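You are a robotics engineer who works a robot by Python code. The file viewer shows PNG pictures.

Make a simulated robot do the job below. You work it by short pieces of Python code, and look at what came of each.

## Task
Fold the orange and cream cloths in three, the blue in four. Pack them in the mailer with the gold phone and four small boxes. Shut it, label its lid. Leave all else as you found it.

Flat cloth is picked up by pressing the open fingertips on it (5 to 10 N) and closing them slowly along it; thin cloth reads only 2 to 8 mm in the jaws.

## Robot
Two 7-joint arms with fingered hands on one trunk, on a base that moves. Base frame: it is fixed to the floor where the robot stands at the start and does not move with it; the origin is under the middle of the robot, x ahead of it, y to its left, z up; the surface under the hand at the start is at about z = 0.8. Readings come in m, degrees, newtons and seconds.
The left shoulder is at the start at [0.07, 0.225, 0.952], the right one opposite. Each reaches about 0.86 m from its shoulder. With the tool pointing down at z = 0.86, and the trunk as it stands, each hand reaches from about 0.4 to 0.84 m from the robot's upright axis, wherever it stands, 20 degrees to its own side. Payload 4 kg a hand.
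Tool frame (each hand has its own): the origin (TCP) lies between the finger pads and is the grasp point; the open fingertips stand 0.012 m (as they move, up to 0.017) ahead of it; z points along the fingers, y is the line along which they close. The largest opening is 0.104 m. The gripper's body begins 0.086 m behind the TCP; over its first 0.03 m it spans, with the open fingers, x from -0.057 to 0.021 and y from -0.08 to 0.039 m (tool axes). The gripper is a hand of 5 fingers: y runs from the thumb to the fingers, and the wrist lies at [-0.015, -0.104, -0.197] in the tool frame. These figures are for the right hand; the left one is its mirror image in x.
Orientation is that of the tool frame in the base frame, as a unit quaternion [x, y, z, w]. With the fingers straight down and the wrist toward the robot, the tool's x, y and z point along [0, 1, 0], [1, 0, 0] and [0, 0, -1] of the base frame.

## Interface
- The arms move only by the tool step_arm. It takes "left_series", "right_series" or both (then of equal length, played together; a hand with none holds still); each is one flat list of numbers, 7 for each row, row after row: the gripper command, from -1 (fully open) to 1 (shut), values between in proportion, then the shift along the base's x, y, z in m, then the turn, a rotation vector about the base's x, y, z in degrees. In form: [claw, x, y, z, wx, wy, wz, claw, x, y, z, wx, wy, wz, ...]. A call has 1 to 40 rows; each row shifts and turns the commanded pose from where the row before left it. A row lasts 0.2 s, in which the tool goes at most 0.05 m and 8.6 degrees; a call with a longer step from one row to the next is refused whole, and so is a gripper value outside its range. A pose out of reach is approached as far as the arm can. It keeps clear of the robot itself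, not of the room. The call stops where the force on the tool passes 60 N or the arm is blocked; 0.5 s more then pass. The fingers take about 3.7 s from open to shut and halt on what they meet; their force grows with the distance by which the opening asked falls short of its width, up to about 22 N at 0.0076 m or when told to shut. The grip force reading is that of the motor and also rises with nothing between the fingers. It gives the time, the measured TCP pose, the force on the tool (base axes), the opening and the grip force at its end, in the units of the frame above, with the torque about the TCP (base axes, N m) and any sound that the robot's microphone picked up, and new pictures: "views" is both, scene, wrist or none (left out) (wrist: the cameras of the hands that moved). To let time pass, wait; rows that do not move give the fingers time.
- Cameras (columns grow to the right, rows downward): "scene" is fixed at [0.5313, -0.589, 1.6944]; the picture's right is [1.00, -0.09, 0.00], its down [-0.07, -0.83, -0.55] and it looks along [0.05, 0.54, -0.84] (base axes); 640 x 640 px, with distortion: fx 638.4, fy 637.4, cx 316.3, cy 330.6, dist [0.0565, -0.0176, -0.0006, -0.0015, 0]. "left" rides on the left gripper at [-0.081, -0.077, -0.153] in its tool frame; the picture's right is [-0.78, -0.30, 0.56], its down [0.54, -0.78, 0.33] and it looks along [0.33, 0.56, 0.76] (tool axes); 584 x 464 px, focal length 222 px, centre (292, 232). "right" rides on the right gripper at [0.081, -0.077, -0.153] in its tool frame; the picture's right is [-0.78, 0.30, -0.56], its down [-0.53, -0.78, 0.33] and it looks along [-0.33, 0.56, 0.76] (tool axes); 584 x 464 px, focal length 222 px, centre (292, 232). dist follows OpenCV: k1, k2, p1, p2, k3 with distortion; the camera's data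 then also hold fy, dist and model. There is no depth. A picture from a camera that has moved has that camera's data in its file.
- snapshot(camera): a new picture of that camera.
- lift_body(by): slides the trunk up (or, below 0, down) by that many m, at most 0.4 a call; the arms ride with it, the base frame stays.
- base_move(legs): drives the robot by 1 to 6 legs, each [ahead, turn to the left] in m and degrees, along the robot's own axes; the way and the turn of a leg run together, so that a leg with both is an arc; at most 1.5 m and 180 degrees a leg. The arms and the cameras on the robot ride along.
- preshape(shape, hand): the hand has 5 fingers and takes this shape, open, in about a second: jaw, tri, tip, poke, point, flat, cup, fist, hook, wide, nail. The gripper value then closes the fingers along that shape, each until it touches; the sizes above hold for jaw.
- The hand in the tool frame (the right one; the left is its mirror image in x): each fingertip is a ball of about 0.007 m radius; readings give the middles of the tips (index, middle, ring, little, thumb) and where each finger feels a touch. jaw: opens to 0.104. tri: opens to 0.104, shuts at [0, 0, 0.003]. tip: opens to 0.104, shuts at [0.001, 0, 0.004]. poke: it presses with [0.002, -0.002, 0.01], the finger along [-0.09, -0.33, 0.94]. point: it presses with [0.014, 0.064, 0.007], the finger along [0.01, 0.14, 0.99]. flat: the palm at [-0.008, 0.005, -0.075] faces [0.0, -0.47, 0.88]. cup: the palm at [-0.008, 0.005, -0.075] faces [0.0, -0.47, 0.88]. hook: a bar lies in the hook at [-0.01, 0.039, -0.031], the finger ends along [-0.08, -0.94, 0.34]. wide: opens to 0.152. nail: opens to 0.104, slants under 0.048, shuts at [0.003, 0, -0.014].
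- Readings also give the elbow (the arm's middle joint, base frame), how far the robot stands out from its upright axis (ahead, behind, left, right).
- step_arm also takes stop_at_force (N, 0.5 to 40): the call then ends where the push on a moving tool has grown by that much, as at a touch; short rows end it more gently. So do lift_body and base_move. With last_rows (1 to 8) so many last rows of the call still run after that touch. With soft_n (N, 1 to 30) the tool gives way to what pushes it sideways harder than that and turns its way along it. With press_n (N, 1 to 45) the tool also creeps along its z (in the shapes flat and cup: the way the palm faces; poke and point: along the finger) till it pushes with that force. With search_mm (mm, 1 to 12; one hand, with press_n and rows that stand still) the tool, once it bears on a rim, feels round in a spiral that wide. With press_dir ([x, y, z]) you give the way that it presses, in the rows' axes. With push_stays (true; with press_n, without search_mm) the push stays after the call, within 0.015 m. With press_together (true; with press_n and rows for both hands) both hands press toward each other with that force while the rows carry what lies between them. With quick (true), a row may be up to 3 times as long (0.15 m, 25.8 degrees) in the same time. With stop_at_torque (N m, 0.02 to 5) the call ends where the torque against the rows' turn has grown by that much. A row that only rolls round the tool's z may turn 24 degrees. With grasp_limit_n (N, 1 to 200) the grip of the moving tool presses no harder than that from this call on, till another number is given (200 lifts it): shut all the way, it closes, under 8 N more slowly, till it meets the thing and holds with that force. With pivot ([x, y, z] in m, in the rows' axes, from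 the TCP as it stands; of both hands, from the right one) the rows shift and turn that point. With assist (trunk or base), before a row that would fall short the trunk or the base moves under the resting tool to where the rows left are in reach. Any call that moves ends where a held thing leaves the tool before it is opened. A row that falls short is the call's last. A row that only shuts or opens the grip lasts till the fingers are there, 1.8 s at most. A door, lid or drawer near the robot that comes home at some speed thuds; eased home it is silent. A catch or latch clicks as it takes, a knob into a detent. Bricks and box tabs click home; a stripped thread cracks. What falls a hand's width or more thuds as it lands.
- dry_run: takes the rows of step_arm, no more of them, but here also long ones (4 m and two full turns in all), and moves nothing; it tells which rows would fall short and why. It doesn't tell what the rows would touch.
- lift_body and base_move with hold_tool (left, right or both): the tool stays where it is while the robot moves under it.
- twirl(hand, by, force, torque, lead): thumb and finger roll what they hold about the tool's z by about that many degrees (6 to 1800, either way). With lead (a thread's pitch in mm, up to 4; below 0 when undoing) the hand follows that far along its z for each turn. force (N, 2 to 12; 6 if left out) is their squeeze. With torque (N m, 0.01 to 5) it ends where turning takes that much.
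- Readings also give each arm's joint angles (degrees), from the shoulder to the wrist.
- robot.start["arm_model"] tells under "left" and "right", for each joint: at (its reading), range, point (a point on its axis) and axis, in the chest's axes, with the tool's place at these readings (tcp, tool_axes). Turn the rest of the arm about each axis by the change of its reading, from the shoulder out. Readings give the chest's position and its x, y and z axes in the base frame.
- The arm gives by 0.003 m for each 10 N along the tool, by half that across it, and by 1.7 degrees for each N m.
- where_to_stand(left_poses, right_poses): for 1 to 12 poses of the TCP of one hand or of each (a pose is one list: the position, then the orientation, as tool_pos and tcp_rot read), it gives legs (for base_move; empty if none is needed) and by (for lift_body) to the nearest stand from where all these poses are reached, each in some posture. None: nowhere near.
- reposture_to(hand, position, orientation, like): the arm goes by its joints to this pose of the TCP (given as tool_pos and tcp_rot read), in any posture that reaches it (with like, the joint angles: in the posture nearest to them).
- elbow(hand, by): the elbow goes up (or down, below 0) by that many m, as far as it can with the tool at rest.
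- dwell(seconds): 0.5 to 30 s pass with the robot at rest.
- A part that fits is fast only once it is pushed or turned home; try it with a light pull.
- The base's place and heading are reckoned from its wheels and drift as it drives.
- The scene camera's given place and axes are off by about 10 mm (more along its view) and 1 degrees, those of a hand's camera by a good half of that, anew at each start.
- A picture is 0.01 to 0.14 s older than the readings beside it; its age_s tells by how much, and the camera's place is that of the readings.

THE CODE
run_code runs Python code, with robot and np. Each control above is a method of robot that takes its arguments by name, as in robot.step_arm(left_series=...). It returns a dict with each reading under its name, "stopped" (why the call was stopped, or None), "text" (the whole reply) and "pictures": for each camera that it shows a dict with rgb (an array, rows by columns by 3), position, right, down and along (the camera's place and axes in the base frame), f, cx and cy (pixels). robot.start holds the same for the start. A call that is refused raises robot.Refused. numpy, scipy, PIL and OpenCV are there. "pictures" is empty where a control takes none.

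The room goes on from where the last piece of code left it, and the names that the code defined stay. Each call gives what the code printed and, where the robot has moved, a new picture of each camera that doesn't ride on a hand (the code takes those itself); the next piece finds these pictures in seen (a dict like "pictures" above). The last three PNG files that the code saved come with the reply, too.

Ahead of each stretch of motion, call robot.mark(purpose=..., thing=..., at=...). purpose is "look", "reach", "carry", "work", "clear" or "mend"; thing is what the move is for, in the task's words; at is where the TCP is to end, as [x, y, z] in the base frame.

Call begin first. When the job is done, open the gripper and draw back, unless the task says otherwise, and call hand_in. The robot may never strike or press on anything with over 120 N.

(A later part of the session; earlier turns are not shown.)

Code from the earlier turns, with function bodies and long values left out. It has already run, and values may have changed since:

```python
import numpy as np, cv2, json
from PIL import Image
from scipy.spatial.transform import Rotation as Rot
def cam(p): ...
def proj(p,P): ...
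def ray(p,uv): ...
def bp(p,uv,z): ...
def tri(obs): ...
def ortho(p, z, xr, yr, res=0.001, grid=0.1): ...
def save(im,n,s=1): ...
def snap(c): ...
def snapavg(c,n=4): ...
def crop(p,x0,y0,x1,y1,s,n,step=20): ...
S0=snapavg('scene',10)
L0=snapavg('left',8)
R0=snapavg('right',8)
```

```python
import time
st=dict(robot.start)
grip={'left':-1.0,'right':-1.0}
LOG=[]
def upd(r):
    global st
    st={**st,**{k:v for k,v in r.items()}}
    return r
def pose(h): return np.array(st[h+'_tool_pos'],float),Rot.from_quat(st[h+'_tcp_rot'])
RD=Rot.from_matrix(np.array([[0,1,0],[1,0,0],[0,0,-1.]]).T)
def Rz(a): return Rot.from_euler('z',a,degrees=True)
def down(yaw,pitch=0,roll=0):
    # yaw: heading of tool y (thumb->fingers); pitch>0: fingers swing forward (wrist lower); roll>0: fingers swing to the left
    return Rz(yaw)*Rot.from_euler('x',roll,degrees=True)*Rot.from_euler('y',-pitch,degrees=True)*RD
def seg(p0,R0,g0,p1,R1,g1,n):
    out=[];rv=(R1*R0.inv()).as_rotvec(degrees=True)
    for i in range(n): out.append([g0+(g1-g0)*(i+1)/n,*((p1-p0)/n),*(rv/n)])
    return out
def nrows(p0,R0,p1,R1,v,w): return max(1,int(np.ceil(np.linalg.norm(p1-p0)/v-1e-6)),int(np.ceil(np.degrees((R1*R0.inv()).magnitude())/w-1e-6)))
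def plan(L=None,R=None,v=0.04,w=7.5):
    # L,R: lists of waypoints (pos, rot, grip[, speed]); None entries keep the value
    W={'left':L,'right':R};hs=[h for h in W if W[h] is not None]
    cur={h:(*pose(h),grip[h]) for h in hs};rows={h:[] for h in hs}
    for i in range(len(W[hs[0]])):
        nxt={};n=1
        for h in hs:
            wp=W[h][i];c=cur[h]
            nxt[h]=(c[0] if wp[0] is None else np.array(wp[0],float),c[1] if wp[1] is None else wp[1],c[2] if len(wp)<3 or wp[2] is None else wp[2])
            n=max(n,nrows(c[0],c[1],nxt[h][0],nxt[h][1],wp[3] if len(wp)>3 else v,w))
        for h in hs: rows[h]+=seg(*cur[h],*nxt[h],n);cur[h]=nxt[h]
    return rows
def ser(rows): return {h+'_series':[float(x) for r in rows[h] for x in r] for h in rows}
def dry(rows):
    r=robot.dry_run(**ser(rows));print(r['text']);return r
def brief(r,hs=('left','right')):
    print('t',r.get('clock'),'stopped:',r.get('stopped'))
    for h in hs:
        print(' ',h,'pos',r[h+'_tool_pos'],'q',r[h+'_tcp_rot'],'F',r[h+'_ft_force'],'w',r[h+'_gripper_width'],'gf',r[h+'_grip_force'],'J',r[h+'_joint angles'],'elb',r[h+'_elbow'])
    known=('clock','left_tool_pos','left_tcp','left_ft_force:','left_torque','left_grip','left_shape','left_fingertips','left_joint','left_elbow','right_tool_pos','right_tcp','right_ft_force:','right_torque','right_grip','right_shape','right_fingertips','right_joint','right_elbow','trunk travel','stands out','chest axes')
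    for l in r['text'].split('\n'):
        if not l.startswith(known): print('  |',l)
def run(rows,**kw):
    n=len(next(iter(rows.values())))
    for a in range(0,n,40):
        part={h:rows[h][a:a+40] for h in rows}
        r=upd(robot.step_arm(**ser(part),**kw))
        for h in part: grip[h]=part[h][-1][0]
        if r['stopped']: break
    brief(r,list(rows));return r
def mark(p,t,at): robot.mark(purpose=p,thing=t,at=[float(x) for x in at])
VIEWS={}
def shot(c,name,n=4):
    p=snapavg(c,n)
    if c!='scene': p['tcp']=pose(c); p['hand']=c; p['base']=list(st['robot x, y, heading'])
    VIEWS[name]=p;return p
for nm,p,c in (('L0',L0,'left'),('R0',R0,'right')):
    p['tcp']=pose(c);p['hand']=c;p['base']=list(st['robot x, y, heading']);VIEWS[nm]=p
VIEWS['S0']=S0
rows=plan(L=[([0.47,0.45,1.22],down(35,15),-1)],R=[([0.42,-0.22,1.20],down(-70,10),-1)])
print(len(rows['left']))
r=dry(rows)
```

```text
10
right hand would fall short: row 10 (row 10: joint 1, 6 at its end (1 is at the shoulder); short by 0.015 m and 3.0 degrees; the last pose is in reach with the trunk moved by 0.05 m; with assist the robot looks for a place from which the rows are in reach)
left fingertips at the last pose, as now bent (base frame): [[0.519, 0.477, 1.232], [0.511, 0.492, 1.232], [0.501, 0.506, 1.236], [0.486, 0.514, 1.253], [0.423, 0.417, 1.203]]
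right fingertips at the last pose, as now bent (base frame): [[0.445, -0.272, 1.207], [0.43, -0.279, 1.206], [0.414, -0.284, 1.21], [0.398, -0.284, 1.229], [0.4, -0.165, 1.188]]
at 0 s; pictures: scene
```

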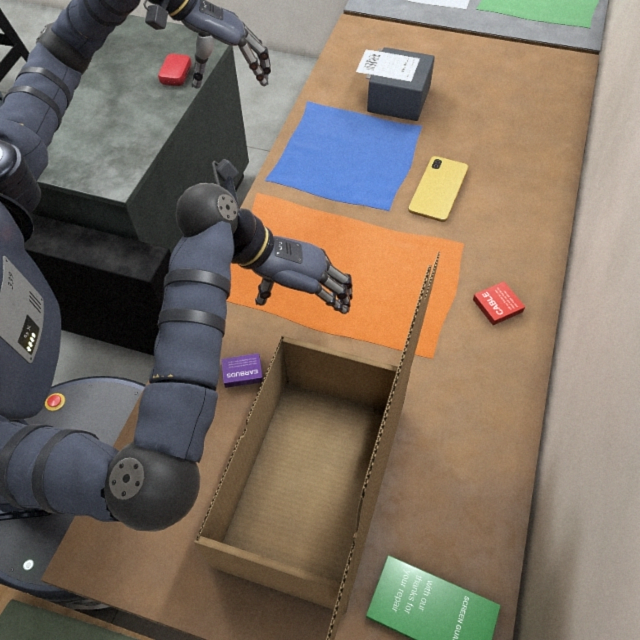

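```python
mark('look','cream cloth and fourth small box',[0.539,-0.033,1.15])
r=upd(robot.lift_body(by=0.22));brief(r)
L1=shot('left','L1');R1=shot('right','R1')
save(L1['rgb'],'a.png',2);save(R1['rgb'],'b.png',2)
```

```text
t 3.4 stopped: None
  left pos [0.4488, 0.4156, 1.1944] q [0.707, 0.707, -0.001, 0.001] F [1.6, -0.1, 0.7] w 0.1037 gf 0.1 J [90.3, 79.8, -46.9, 108.4, 86.3, -98.3, 26.0] elb [0.143, 0.547, 1.186]
  right pos [0.5397, -0.0334, 1.1504] q [0.707, 0.707, -0.001, 0.001] F [-0.3, 0.6, 0.8] w 0.1037 gf 0.1 J [106.6, 23.7, -78.7, 100.1, -108.0, 95.9, -106.3] elb [0.366, -0.339, 1.264]
  | robot x, y, heading: [-0.0021, 0.0021, 0.0]
  | chest position: [0.0004, 0.0003, 1.1717]
at 3 s; pictures: scene, a.png, b.png
```

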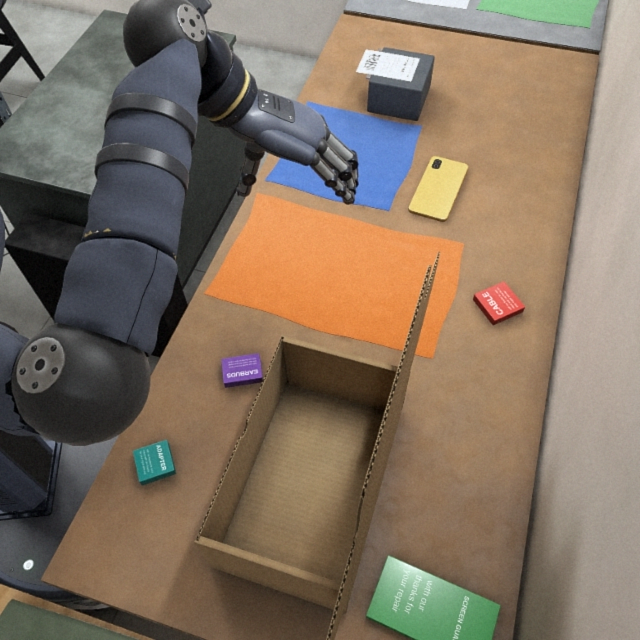

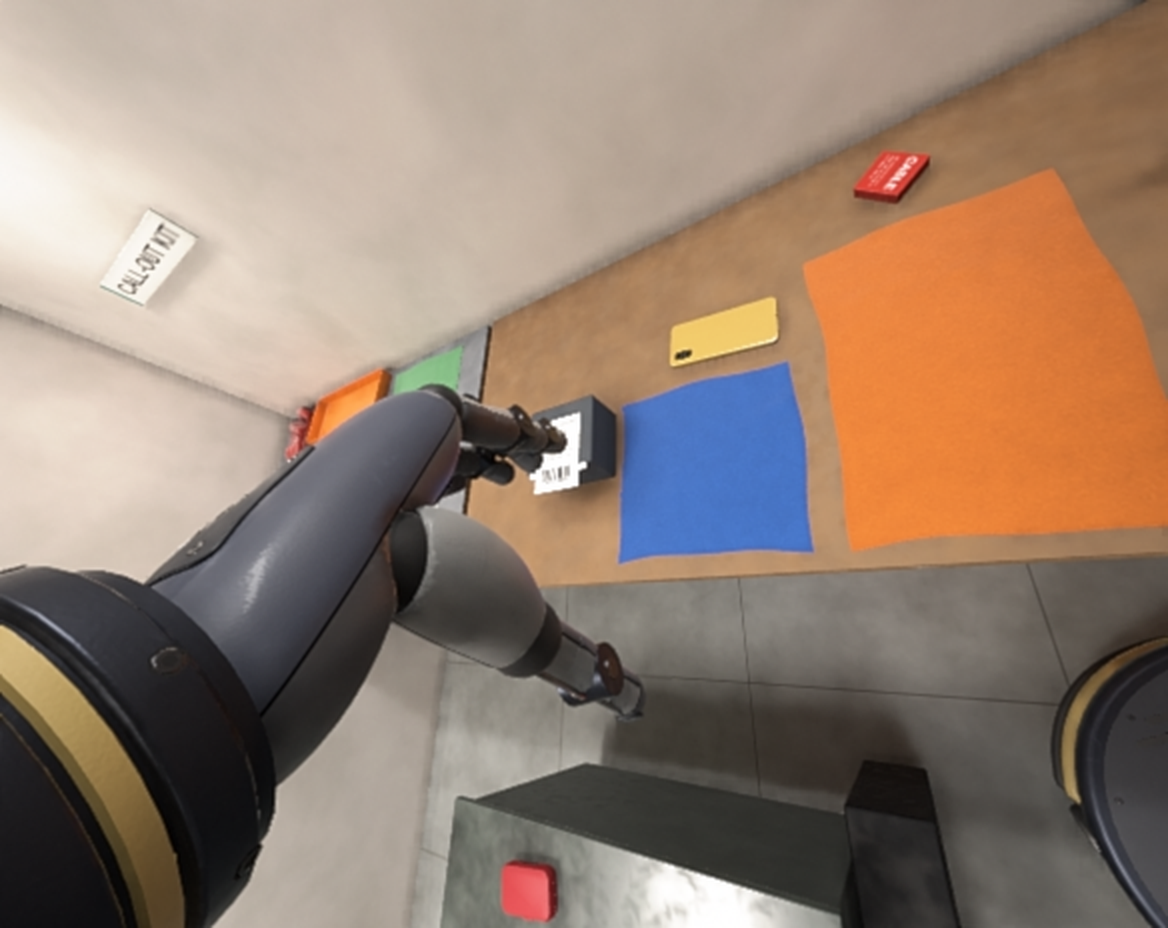

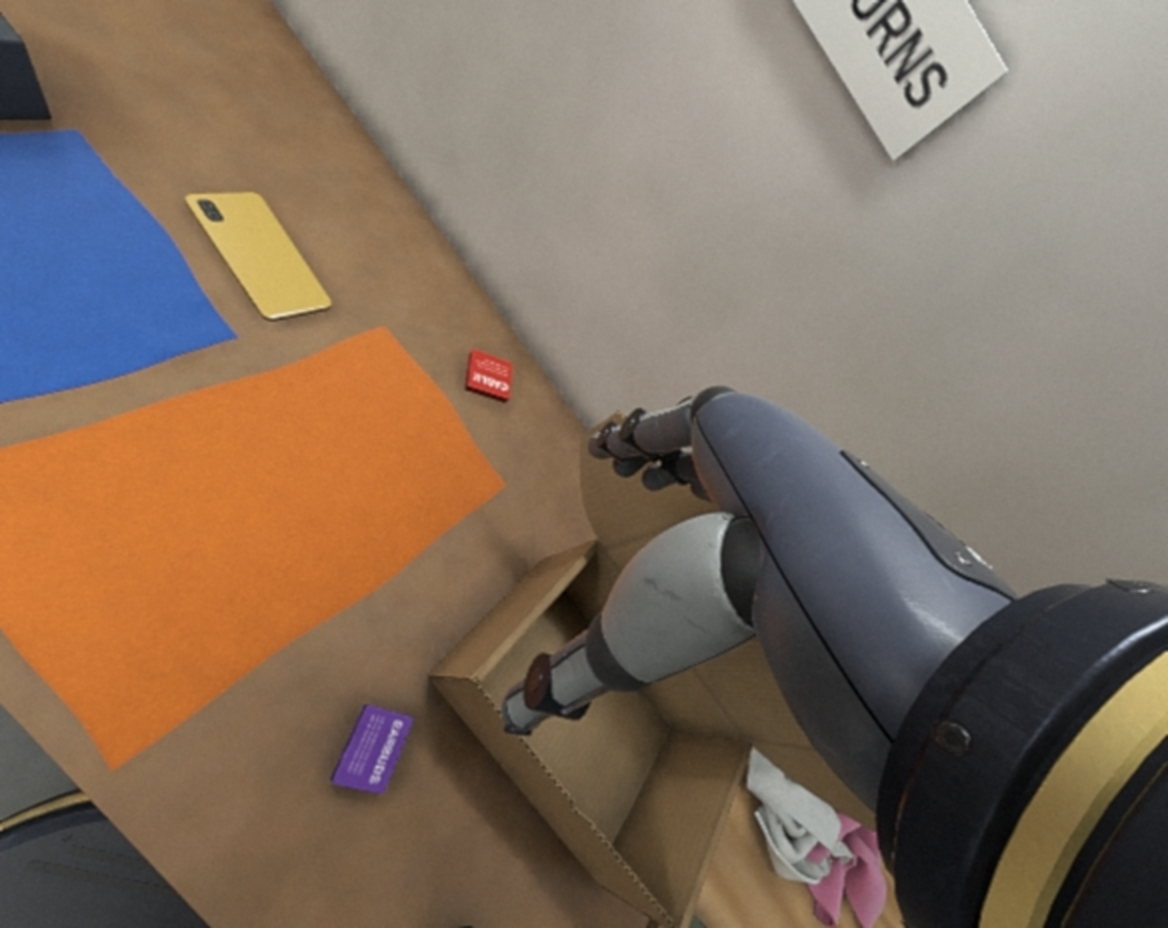

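```python
S1=shot('scene','S1',6)
rows=plan(L=[([0.50,0.55,1.22],down(45,10),-1)],R=[([0.36,-0.30,1.20],down(-85,5),-1)])
r=robot.dry_run(**ser(rows));print(r['text'])
if 'short' not in r['text']:
    mark('look','cream cloth',[0.36,-0.30,1.20])
    run(rows)
    L2=shot('left','L2');R2=shot('right','R2')
    save(L2['rgb'],'a.png',2);save(R2['rgb'],'b.png',2)
```

```text
every row is in reach
left fingertips at the last pose, as now bent (base frame): [[0.545, 0.587, 1.227], [0.534, 0.599, 1.227], [0.522, 0.612, 1.231], [0.507, 0.618, 1.249], [0.459, 0.509, 1.208]]
right fingertips at the last pose, as now bent (base frame): [[0.37, -0.357, 1.202], [0.353, -0.36, 1.201], [0.336, -0.361, 1.205], [0.321, -0.359, 1.224], [0.354, -0.242, 1.193]]
t 6.4 stopped: None
  left pos [0.5005, 0.5505, 1.2195] q [0.382, 0.92, 0.08, 0.031] F [-0.5, 0.5, -0.9] w 0.1037 gf 0.0 J [92.9, 74.3, -51.1, 95.5, 51.2, -104.7, 46.0] elb [0.173, 0.539, 1.19]
  right pos [0.3591, -0.2999, 1.1995] q [0.998, 0.043, 0.003, 0.044] F [1.6, 1.3, -0.7] w 0.1037 gf 0.0 J [163.4, 41.9, -130.8, 122.7, -66.7, 115.3, -41.7] elb [0.155, -0.434, 1.413]
  | left joints allow a turn about the tool's z of: [110.0, -20.0]
  | right joints allow a turn about the tool's z of: [40.0, -120.0]
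  | robot x, y, heading: [-0.0021, 0.0021, 0.0]
  | chest position: [0.0006, 0.0003, 1.1717]
at 6 s; pictures: scene, a.png, b.png
```

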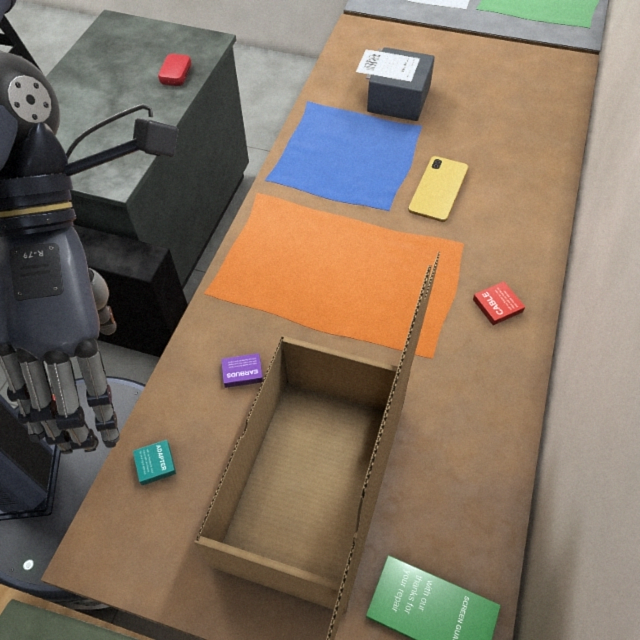

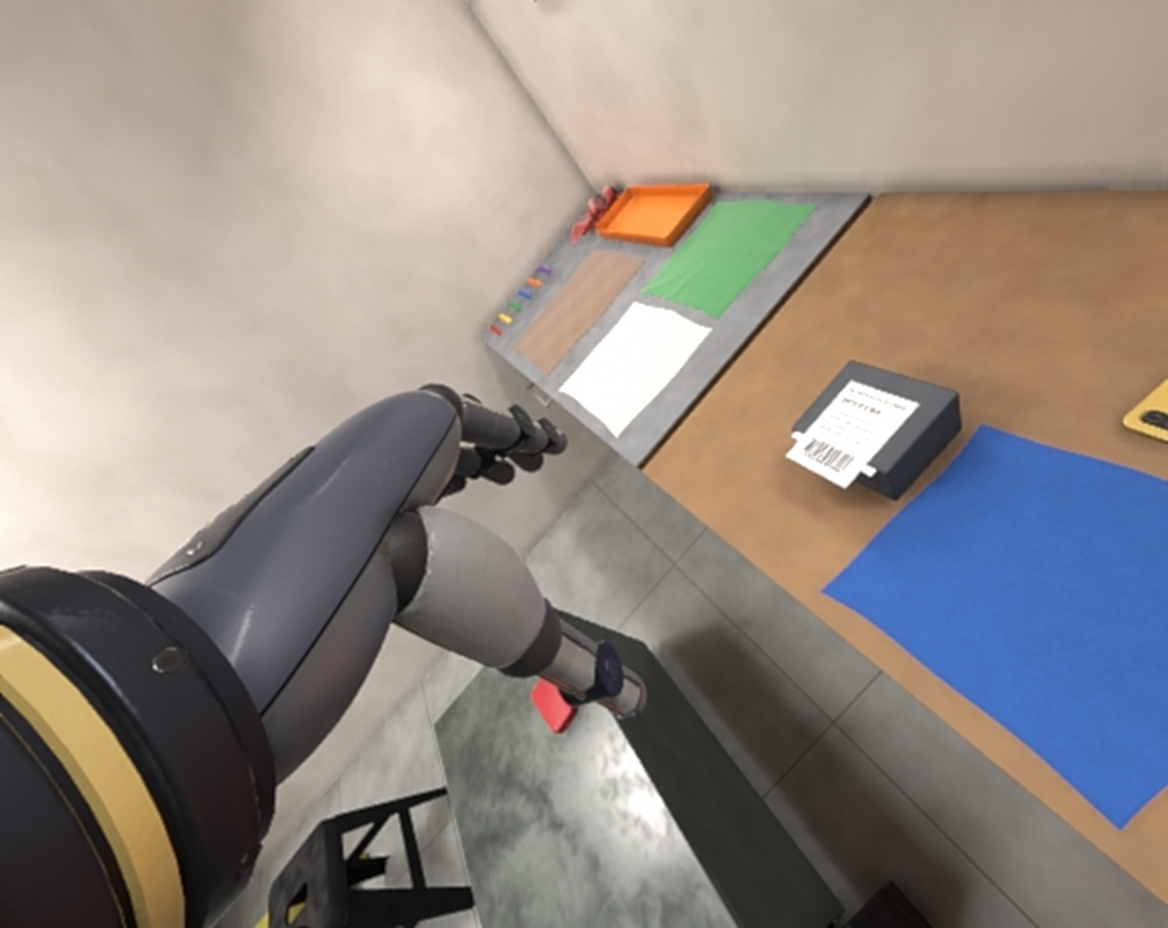

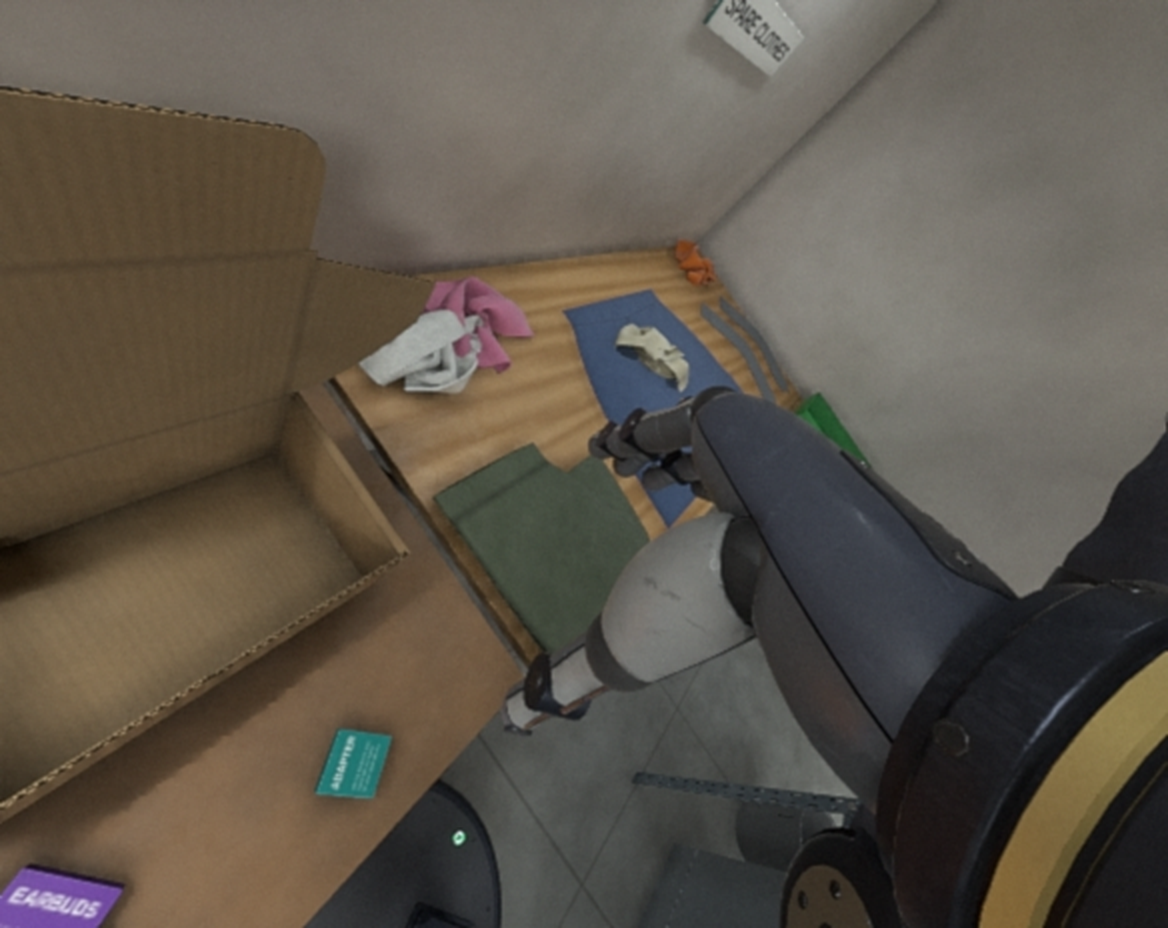

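```python
S2=shot('scene','S2',16)
def enh(p,z,xr,yr,ch=0,res=0.001):
    im=ortho(p,z,xr,yr,res,grid=0).astype(float)
    m=(im[...,0]>170)&(im[...,0]-im[...,2]>105)|((im[...,2]-im[...,0])>80)
    g=cv2.GaussianBlur(im.sum(2),(0,0),1.5)
    mm=cv2.erode(m.astype(np.uint8),np.ones((5,5)))>0
    bg=cv2.GaussianBlur(g*mm,(0,0),40)/(cv2.GaussianBlur(mm.astype(float),(0,0),40)+1e-6)
    o=np.clip(128+(g-bg)*9,0,255)*mm
    return o.astype(np.uint8)
a=np.hstack([enh(p,0.8,(0.33,0.92),(-0.12,0.62)) for p in (S2,L1)])
b=np.hstack([enh(p,0.8,(0.33,0.92),(-0.12,0.62)) for p in (L0,R1)])
save(np.vstack([a,b]),'a.png')
R2=shot('right','R2',10)
crop(R2,170,100,450,300,5,'b.png')
print('white scene',S2['rgb'][1:4,425:455].mean((0,1)),'label',S2['rgb'][62:75,392:400].mean((0,1)))
```

```text
white scene [235.06666667 240.67777778 246.84444444] label [236.51923077 242.07692308 247.85576923]
at 6 s; pictures: a.png, b.png
```

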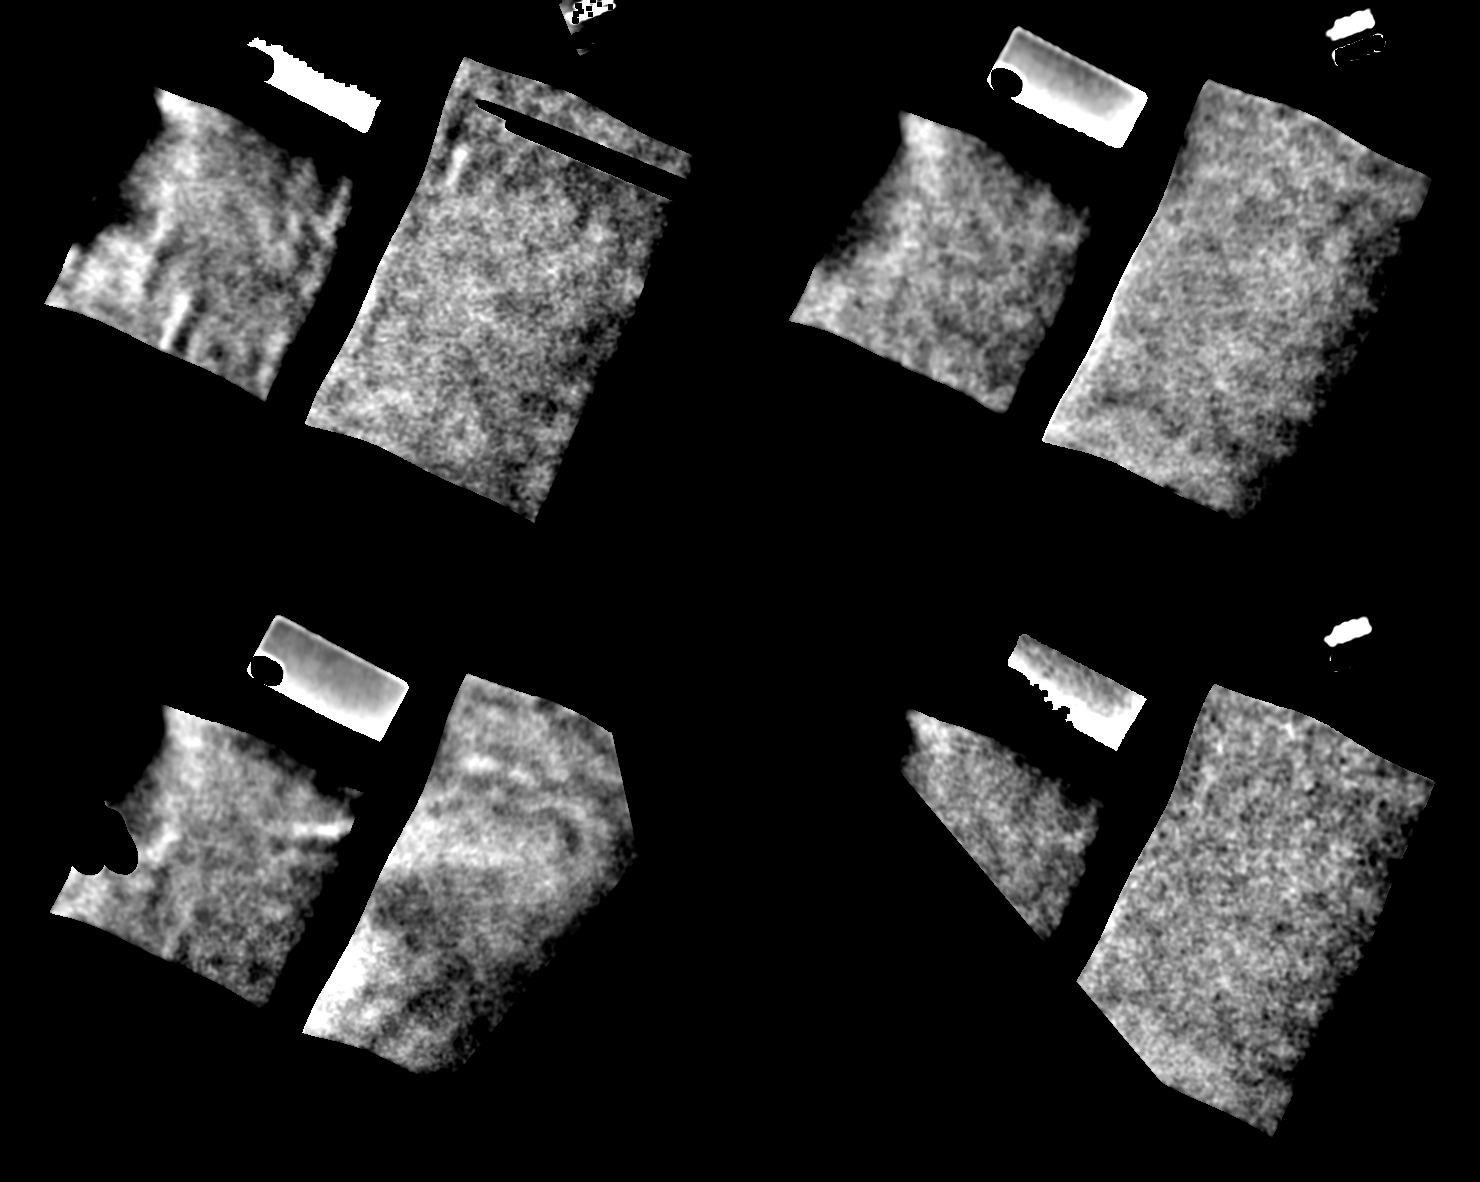

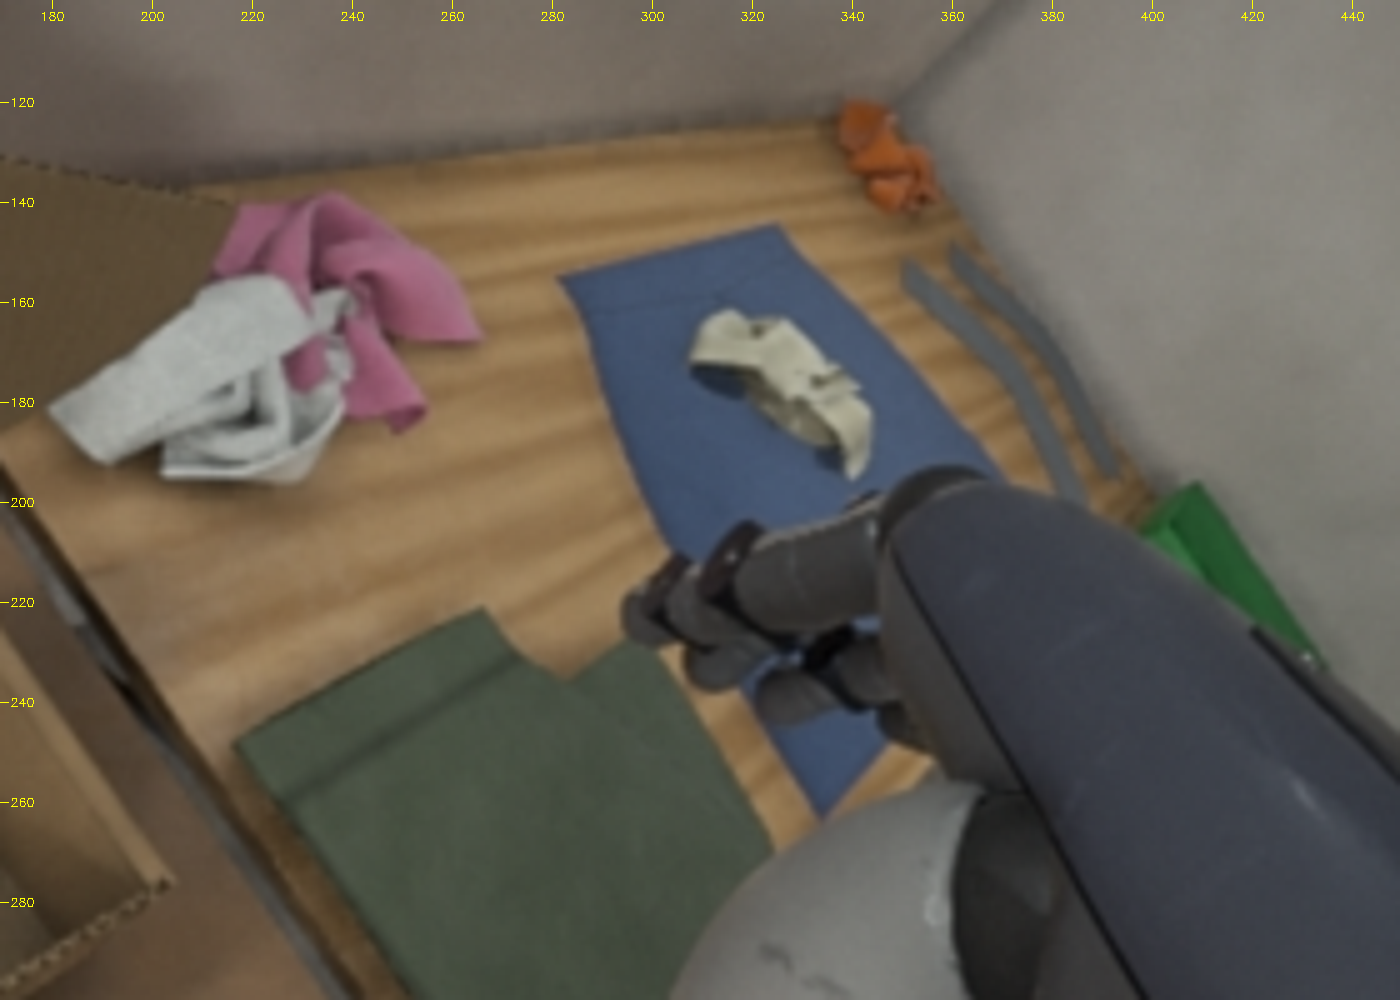

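```python
from scipy.optimize import least_squares
from scipy.spatial import cKDTree
from scipy import ndimage as ndi
def colscore(rgb,name):
    f=rgb.astype(float)+1; R,G,B=f[...,0],f[...,1],f[...,2]
    if name=='orange': return np.log(R/G)
    if name=='blue': return np.log(B/R)
def outline(p,name,seed):
    s=cv2.GaussianBlur(colscore(p['rgb'],name),(0,0),0.7)
    uv=proj(p,[seed])[0]; 
    H,W=s.shape; u=int(np.clip(uv[0],3,W-4));v=int(np.clip(uv[1],3,H-4))
    inside=np.median(s[v-3:v+4,u-3:u+4]); outv=0.27 if name=='orange' else -0.55
    th=(inside+outv)/2
    big=cv2.resize(s,None,fx=4,fy=4,interpolation=cv2.INTER_CUBIC)
    lab,n=ndi.label(big>th); m=(lab==lab[v*4,u*4]).astype(np.uint8)
    c=max(cv2.findContours(m,cv2.RETR_EXTERNAL,cv2.CHAIN_APPROX_NONE)[0],key=len)[:,0,:].astype(float)
    c=(c+.5)/4-.5
    ok=(c[:,0]>2)&(c[:,0]<W-3)&(c[:,1]>2)&(c[:,1]<H-3)
    return c[ok],inside
VIEWS['L0'].update(rgb=L0['rgb']);VIEWS['R0'].update(rgb=R0['rgb'])
OL={}
for nm in ['S2','L0','L1','L2','R0','R1']:
    for col,seed in (('orange',[0.62,0.13,0.8]),('blue',[0.68,0.42,0.8])):
        if (nm,col)==('L2','orange'): continue
        sd=[0.7,0.3,0.8] if (nm,col)==('R0','blue') else seed
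        OL[nm,col],ins=outline(VIEWS[nm],col,sd);print(nm,col,len(OL[nm,col]),round(ins,2))
CAL={'scene':np.zeros(6),'left':np.zeros(6),'right':np.zeros(6)}
def cal(p,C=None):
    C=C or CAL; h=p.get('hand','scene'); d=C[h]
    R,t,K,_=cam(p); q=dict(p)
    R2=Rot.from_rotvec(d[:3]).as_matrix()@R
    q['right'],q['down'],q['along']=R2; q['position']=t+R.T@d[3:]
    return q
def unpack(x): return {'scene':x[:6],'left':x[6:12],'right':x[12:18]},x[18]
def resid(x):
    C,z=unpack(x);res=[]
    for col in ('orange','blue'):
        ref=bp(cal(VIEWS['S2'],C),OL['S2',col],z)[:,:2]
        refs=ndi.uniform_filter1d(ref,9,axis=0,mode='wrap'); T=cKDTree(refs)
        tg=np.roll(refs,-8,0)-np.roll(refs,8,0);tg/=np.linalg.norm(tg,axis=1,keepdims=True)+1e-9;nr=np.c_[-tg[:,1],tg[:,0]]
        for (nm,c),uv in OL.items():
            if c!=col or nm=='S2': continue
            P=bp(cal(VIEWS[nm],C),uv[::12],z)[:,:2]; d,i=T.query(P)
            res.append(((P-refs[i])*nr[i]).sum(1)/0.001*0.4)
    return np.concatenate(res)
def full(x,fs):
    r=resid(x); r=np.sign(r)*np.sqrt(fs*fs*np.log1p((r/fs)**2))
    pr=np.r_[x[:3]/0.012,x[3:6]/0.009,x[6:9]/0.007,x[9:12]/0.004,x[12:15]/0.007,x[15:18]/0.004,(x[18]-0.8)/0.02]
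    return np.r_[r,pr]
x=np.zeros(19);x[18]=0.8
for fs in (8,3,1,0.5):
    x=least_squares(full,x,args=(fs,),x_scale=0.01,diff_step=None).x
    print(fs,np.median(abs(resid(x)))/0.4,x.round(4))
CAL,ZT=unpack(x)
im=ortho(cal(VIEWS['S2']),ZT,(0.3,0.95),(-0.15,0.65),0.0007)
for (nm,c),uv in OL.items():
    P=bp(cal(VIEWS[nm]),uv[::6],ZT)
    for q in P: cv2.circle(im,(int((0.65-q[1])/0.0007),int((0.95-q[0])/0.0007)),1,{'S':(0,0,0),'L':(0,255,0),'R':(255,0,255)}[nm[0]],-1)
save(im,'a.png')
```

```text
S2 orange 3359 0.46
S2 blue 1601 0.75
L0 orange 1817 0.53
L0 blue 1978 0.79
L1 orange 2127 0.57
L1 blue 1395 0.95
L2 blue 1436 1.0
R0 orange 2548 0.54
R0 blue 745 0.75
R1 orange 2168 0.55
R1 blue 1034 0.91
8 2.8325537704789836 [ 3.120e-02  9.420e-02 -2.320e-02  8.320e-02 -2.870e-02 -1.140e-02
  1.180e-02 -8.700e-03 -2.460e-02  7.500e-03 -5.000e-04 -1.400e-03
  2.340e-02  1.320e-02 -2.500e-03 -3.800e-03 -3.200e-03  4.000e-03
  7.986e-01]
3 0.47950346634228147 [ 2.100e-03  1.510e-02 -1.130e-02 -2.700e-03  3.200e-03  1.040e-02
  5.800e-03  7.000e-04  1.500e-03  5.900e-03 -3.900e-03 -3.900e-03
 -1.180e-02 -1.110e-02  3.300e-03 -1.000e-04 -1.000e-04  3.000e-04
  7.963e-01]
1 0.44892019665248123 [ 1.600e-03  1.500e-02 -1.130e-02 -2.600e-03  3.700e-03  1.070e-02
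  5.400e-03  7.000e-04  1.800e-03  5.900e-03 -3.800e-03 -3.800e-03
 -1.160e-02 -1.100e-02  3.200e-03  1.000e-04 -3.000e-04  2.000e-04
  7.965e-01]
0.5 0.42175507862098616 [ 1.600e-03  1.480e-02 -1.140e-02 -3.000e-03  3.600e-03  1.080e-02
  5.000e-03  4.000e-04  1.800e-03  5.800e-03 -3.500e-03 -3.800e-03
 -1.080e-02 -1.060e-02  3.100e-03  2.000e-04 -4.000e-04  1.000e-04
  7.965e-01]
at 6 s; pictures: a.png
```

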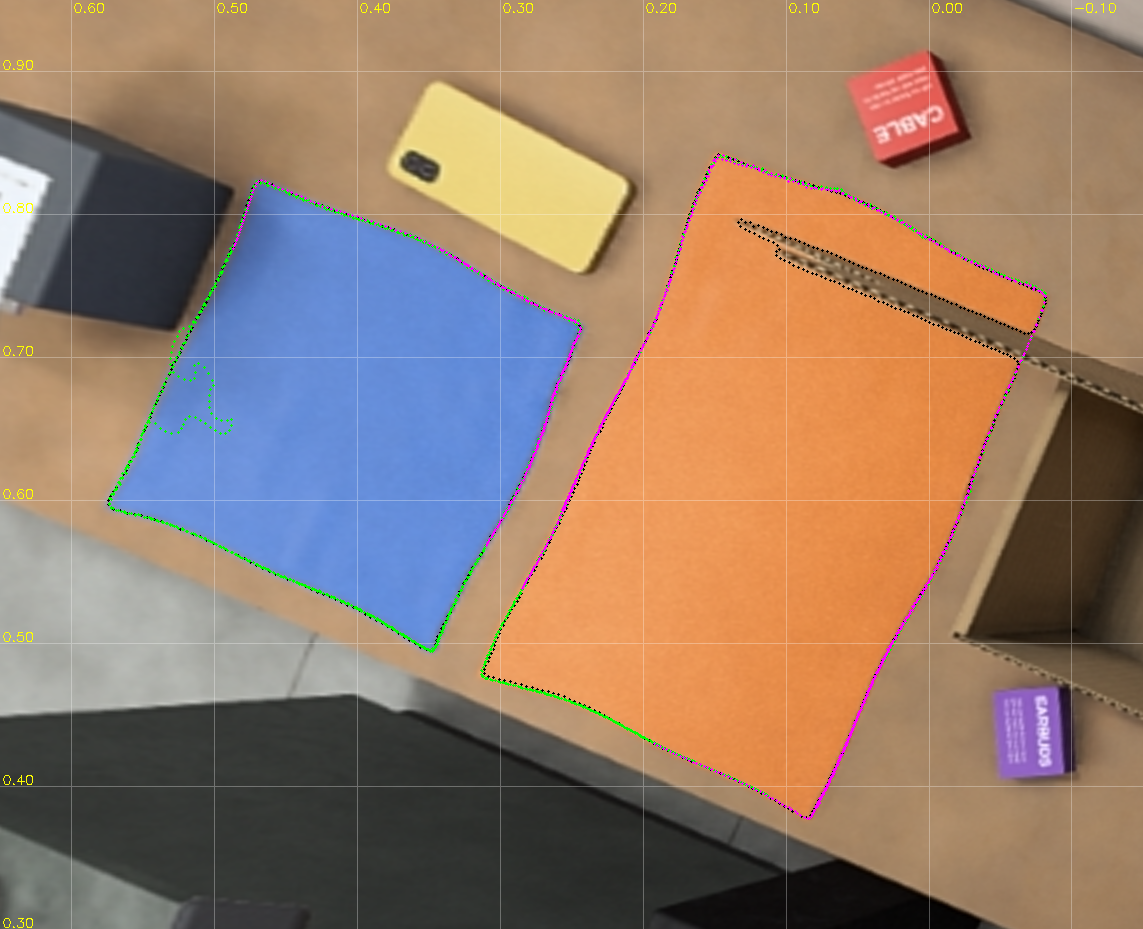

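```python
def gam(p,g=0.7):
    q=dict(p);q['rgb']=(255*(p['rgb']/255.)**g).astype(np.uint8);return q
crop(gam(R2),0,20,280,464,3,'a.png')
crop(gam(R1),190,190,420,464,4,'b.png')
crop(gam(R0),260,80,584,464,3,'c.png')
s=cal(S2)
print(bp(s,[(42,580),(344,14),(600,52),(514,639),(205,639),(150,375)],ZT))
```

```text
[[ 0.17057068 -0.36478099  0.79653907]
 [ 0.70965376  0.8820819   0.79653907]
 [ 1.25727469  0.66119704  0.79653907]
 [ 0.76692359 -0.49110133  0.79653907]
 [ 0.38394714 -0.45659214  0.79653907]
 [ 0.29324974 -0.06882856  0.79653907]]
at 6 s; pictures: a.png, b.png, c.png
```

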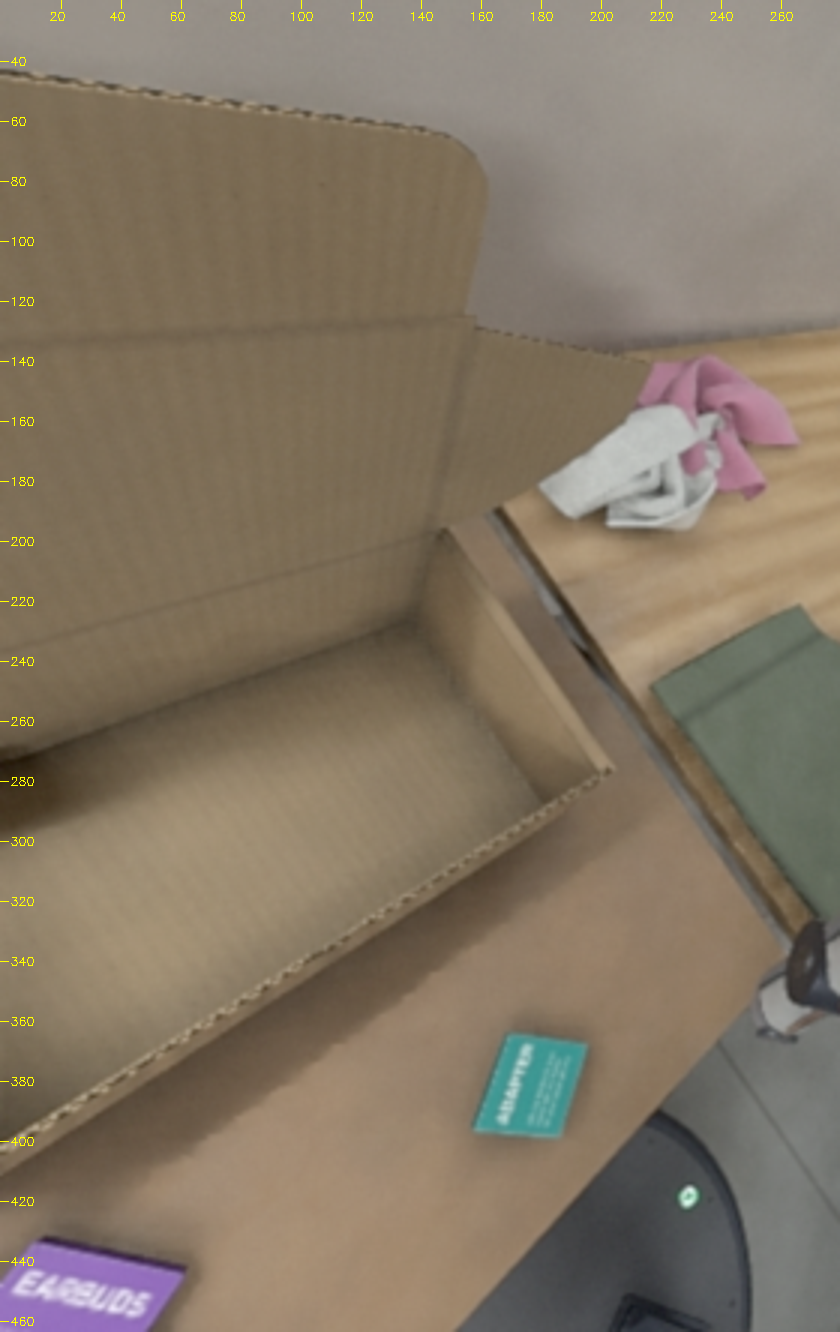

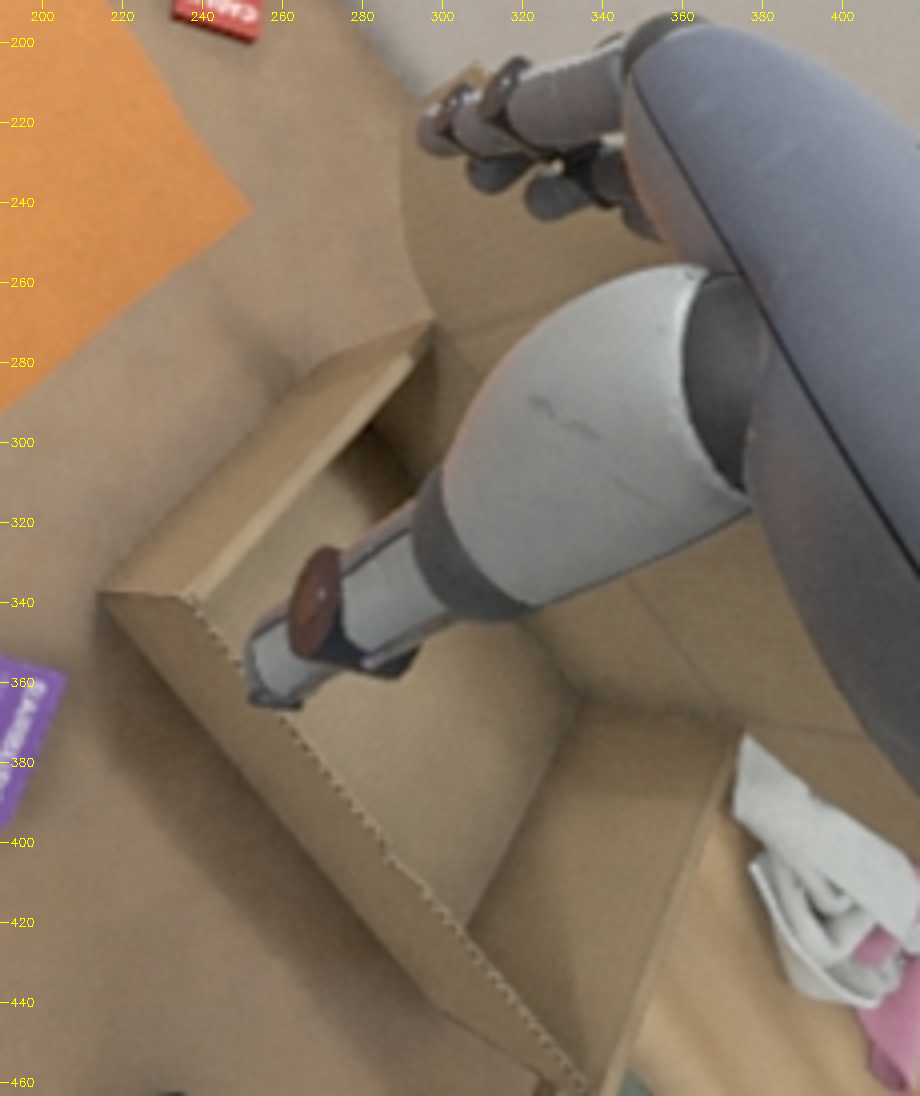

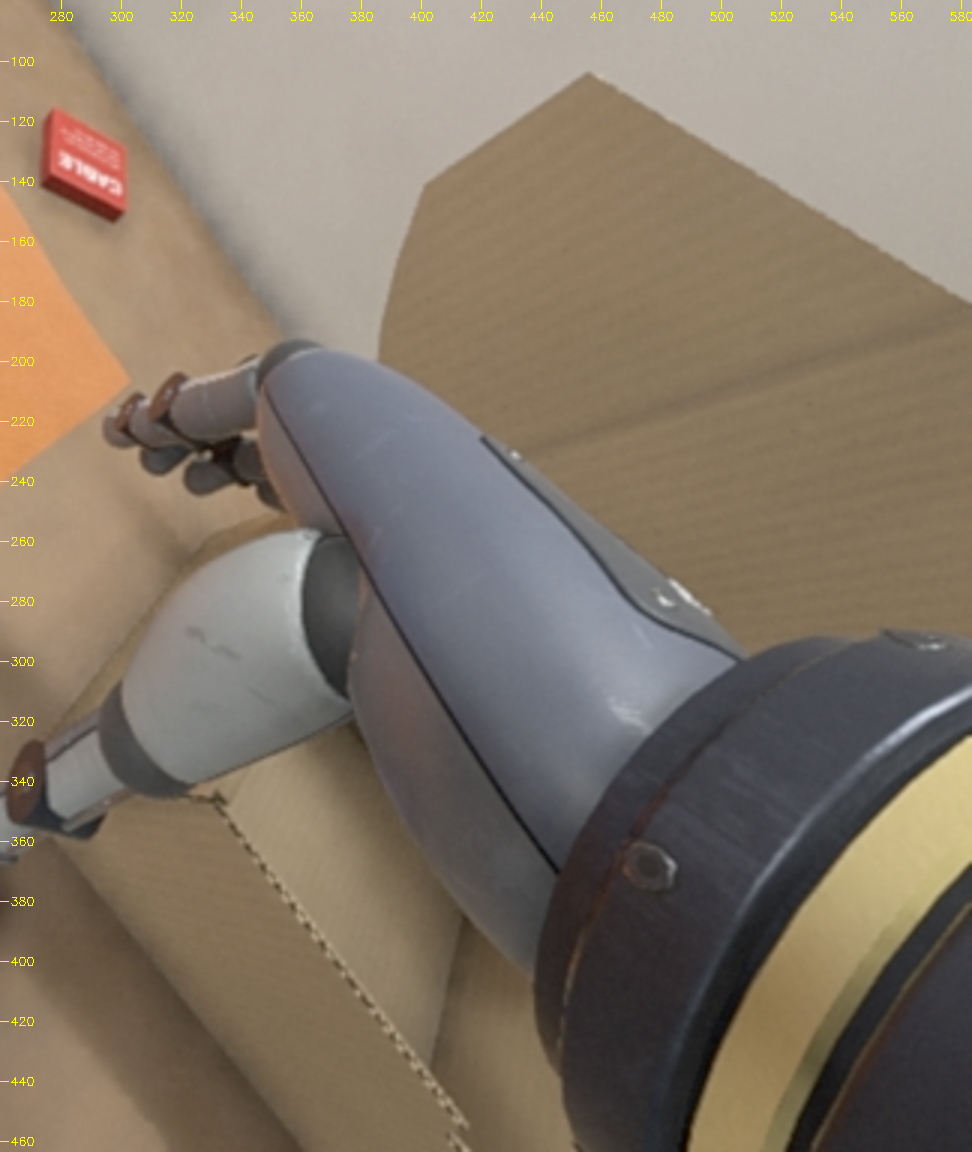

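```python
np.set_printoptions(precision=4,suppress=True,linewidth=160)
TH=-23.3
def T2B(u,v,z): 
    c,s=np.cos(np.radians(TH)),np.sin(np.radians(TH)); return np.array([c*u-s*v,s*u+c*v,z])
def B2T(P):
    P=np.array(P,float);c,s=np.cos(np.radians(TH)),np.sin(np.radians(TH))
    return np.stack([c*P[...,0]+s*P[...,1],-s*P[...,0]+c*P[...,1],P[...,2]],-1)
def V(n): return cal(VIEWS[n])
def TT(name,*obs):
    X,e=tri([(V(n),uv) for n,uv in obs]);print(name,B2T(X),np.round(e,4));return B2T(X)
VIEWS['R2']=R2
TT('FL top',('S2',(281,335.8)),('R1',(236,338.3)),('R0',(330,343.5)))
TT('FR top',('S2',(193.7,541)),('R2',(203.7,276.5)))
TT('BR top in',('R2',(146,196)),('R1',(370,368)))
TT('BR floor in',('R2',(138,227)),('R1',(334,365)))
TT('BL top',('S2',(397,366)),('R1',(297.5,269.5)))
TT('wingL top tip',('S2',(438.5,251)),('R0',(455.5,103.5)),('R1',(308.5,205)))
print('FL bottom',B2T(bp(V('R1'),(215,337.5),ZT)),'FR bottom',B2T(bp(V('S2'),(211,567),ZT)),'BR bottom',B2T(bp(V('S2'),(346,612),ZT)))
print('table',B2T(bp(V('S2'),[(42,580),(344,14),(600,52),(514,639),(205,639)],ZT)))
def orthoT(p,z,ur,vr,res=0.001,grid=0.05):
    us=np.arange(ur[1],ur[0],-res); vs=np.arange(vr[1],vr[0],-res)
    U,W=np.meshgrid(us,vs,indexing='ij')
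    P=T2B(U.ravel(),W.ravel(),np.full(U.size,z)).T
    return gridim(p,P,U.shape,ur,vr,res,grid)
def gridim(p,P,shape,ur,vr,res,grid):
    uv=proj(p,P).reshape(*shape,2).astype(np.float32)
    im=cv2.remap(np.ascontiguousarray(p['rgb']),uv[...,0],uv[...,1],cv2.INTER_CUBIC)
    if grid:
        ov=im.copy();xs=np.arange(np.ceil(ur[0]/grid)*grid,ur[1],grid);ys=np.arange(np.ceil(vr[0]/grid)*grid,vr[1],grid)
        for x in xs: r=int(round((ur[1]-x)/res)); cv2.line(ov,(0,r),(im.shape[1],r),(255,255,255),1)
        for y in ys: c=int(round((vr[1]-y)/res)); cv2.line(ov,(c,0),(c,im.shape[0]),(255,255,255),1)
        im=cv2.addWeighted(im,0.75,ov,0.25,0)
        for x in xs: r=int(round((ur[1]-x)/res)); cv2.putText(im,f'{x:.2f}',(2,r-2),0,0.42,(255,255,0),1)
        for y in ys: c=int(round((vr[1]-y)/res)); cv2.putText(im,f'{y:.2f}',(c+2,12),0,0.42,(255,255,0),1)
    return im
def wallT(p,u,zr,vr,res=0.001,grid=0.05):
    zs=np.arange(zr[1],zr[0],-res); vs=np.arange(vr[1],vr[0],-res)
    Z,W=np.meshgrid(zs,vs,indexing='ij')
    return gridim(p,T2B(np.full(Z.size,u),W.ravel(),Z.ravel()).T,Z.shape,zr,vr,res,grid)
save(orthoT(V('S2'),ZT,(0.2,0.95),(-0.3,1.12),0.001),'a.png')
save(np.hstack([wallT(gam(V(n)),0.668,(0.78,1.16),(-0.27,0.25),0.001) for n in('R0','R1','R2')]),'b.png')
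```

```text
FL top [0.5049 0.112  0.9226] [0.0003 0.0003 0.    ]
FR top [ 0.5044 -0.1859  0.921 ] [0. 0.]
BR top in [ 0.7013 -0.1912  0.898 ] [0. 0.]
BR floor in [ 0.6848 -0.1773  0.7976] [0.0001 0.0001]
BL top [0.6768 0.1137 0.9297] [0.0052 0.0052]
wingL top tip [0.6886 0.2151 1.0548] [0.0004 0.0004 0.0003]
FL bottom [[0.5075 0.1082 0.7965]] FR bottom [[ 0.5057 -0.1864  0.7965]] BR bottom [[ 0.6922 -0.1839  0.7965]]
table [[ 0.3009 -0.2676  0.7965]
 [ 0.3029  1.0908  0.7965]
 [ 0.8932  1.1046  0.7965]
 [ 0.8986 -0.1477  0.7965]
 [ 0.5332 -0.2675  0.7965]]
at 6 s; pictures: a.png, b.png
```

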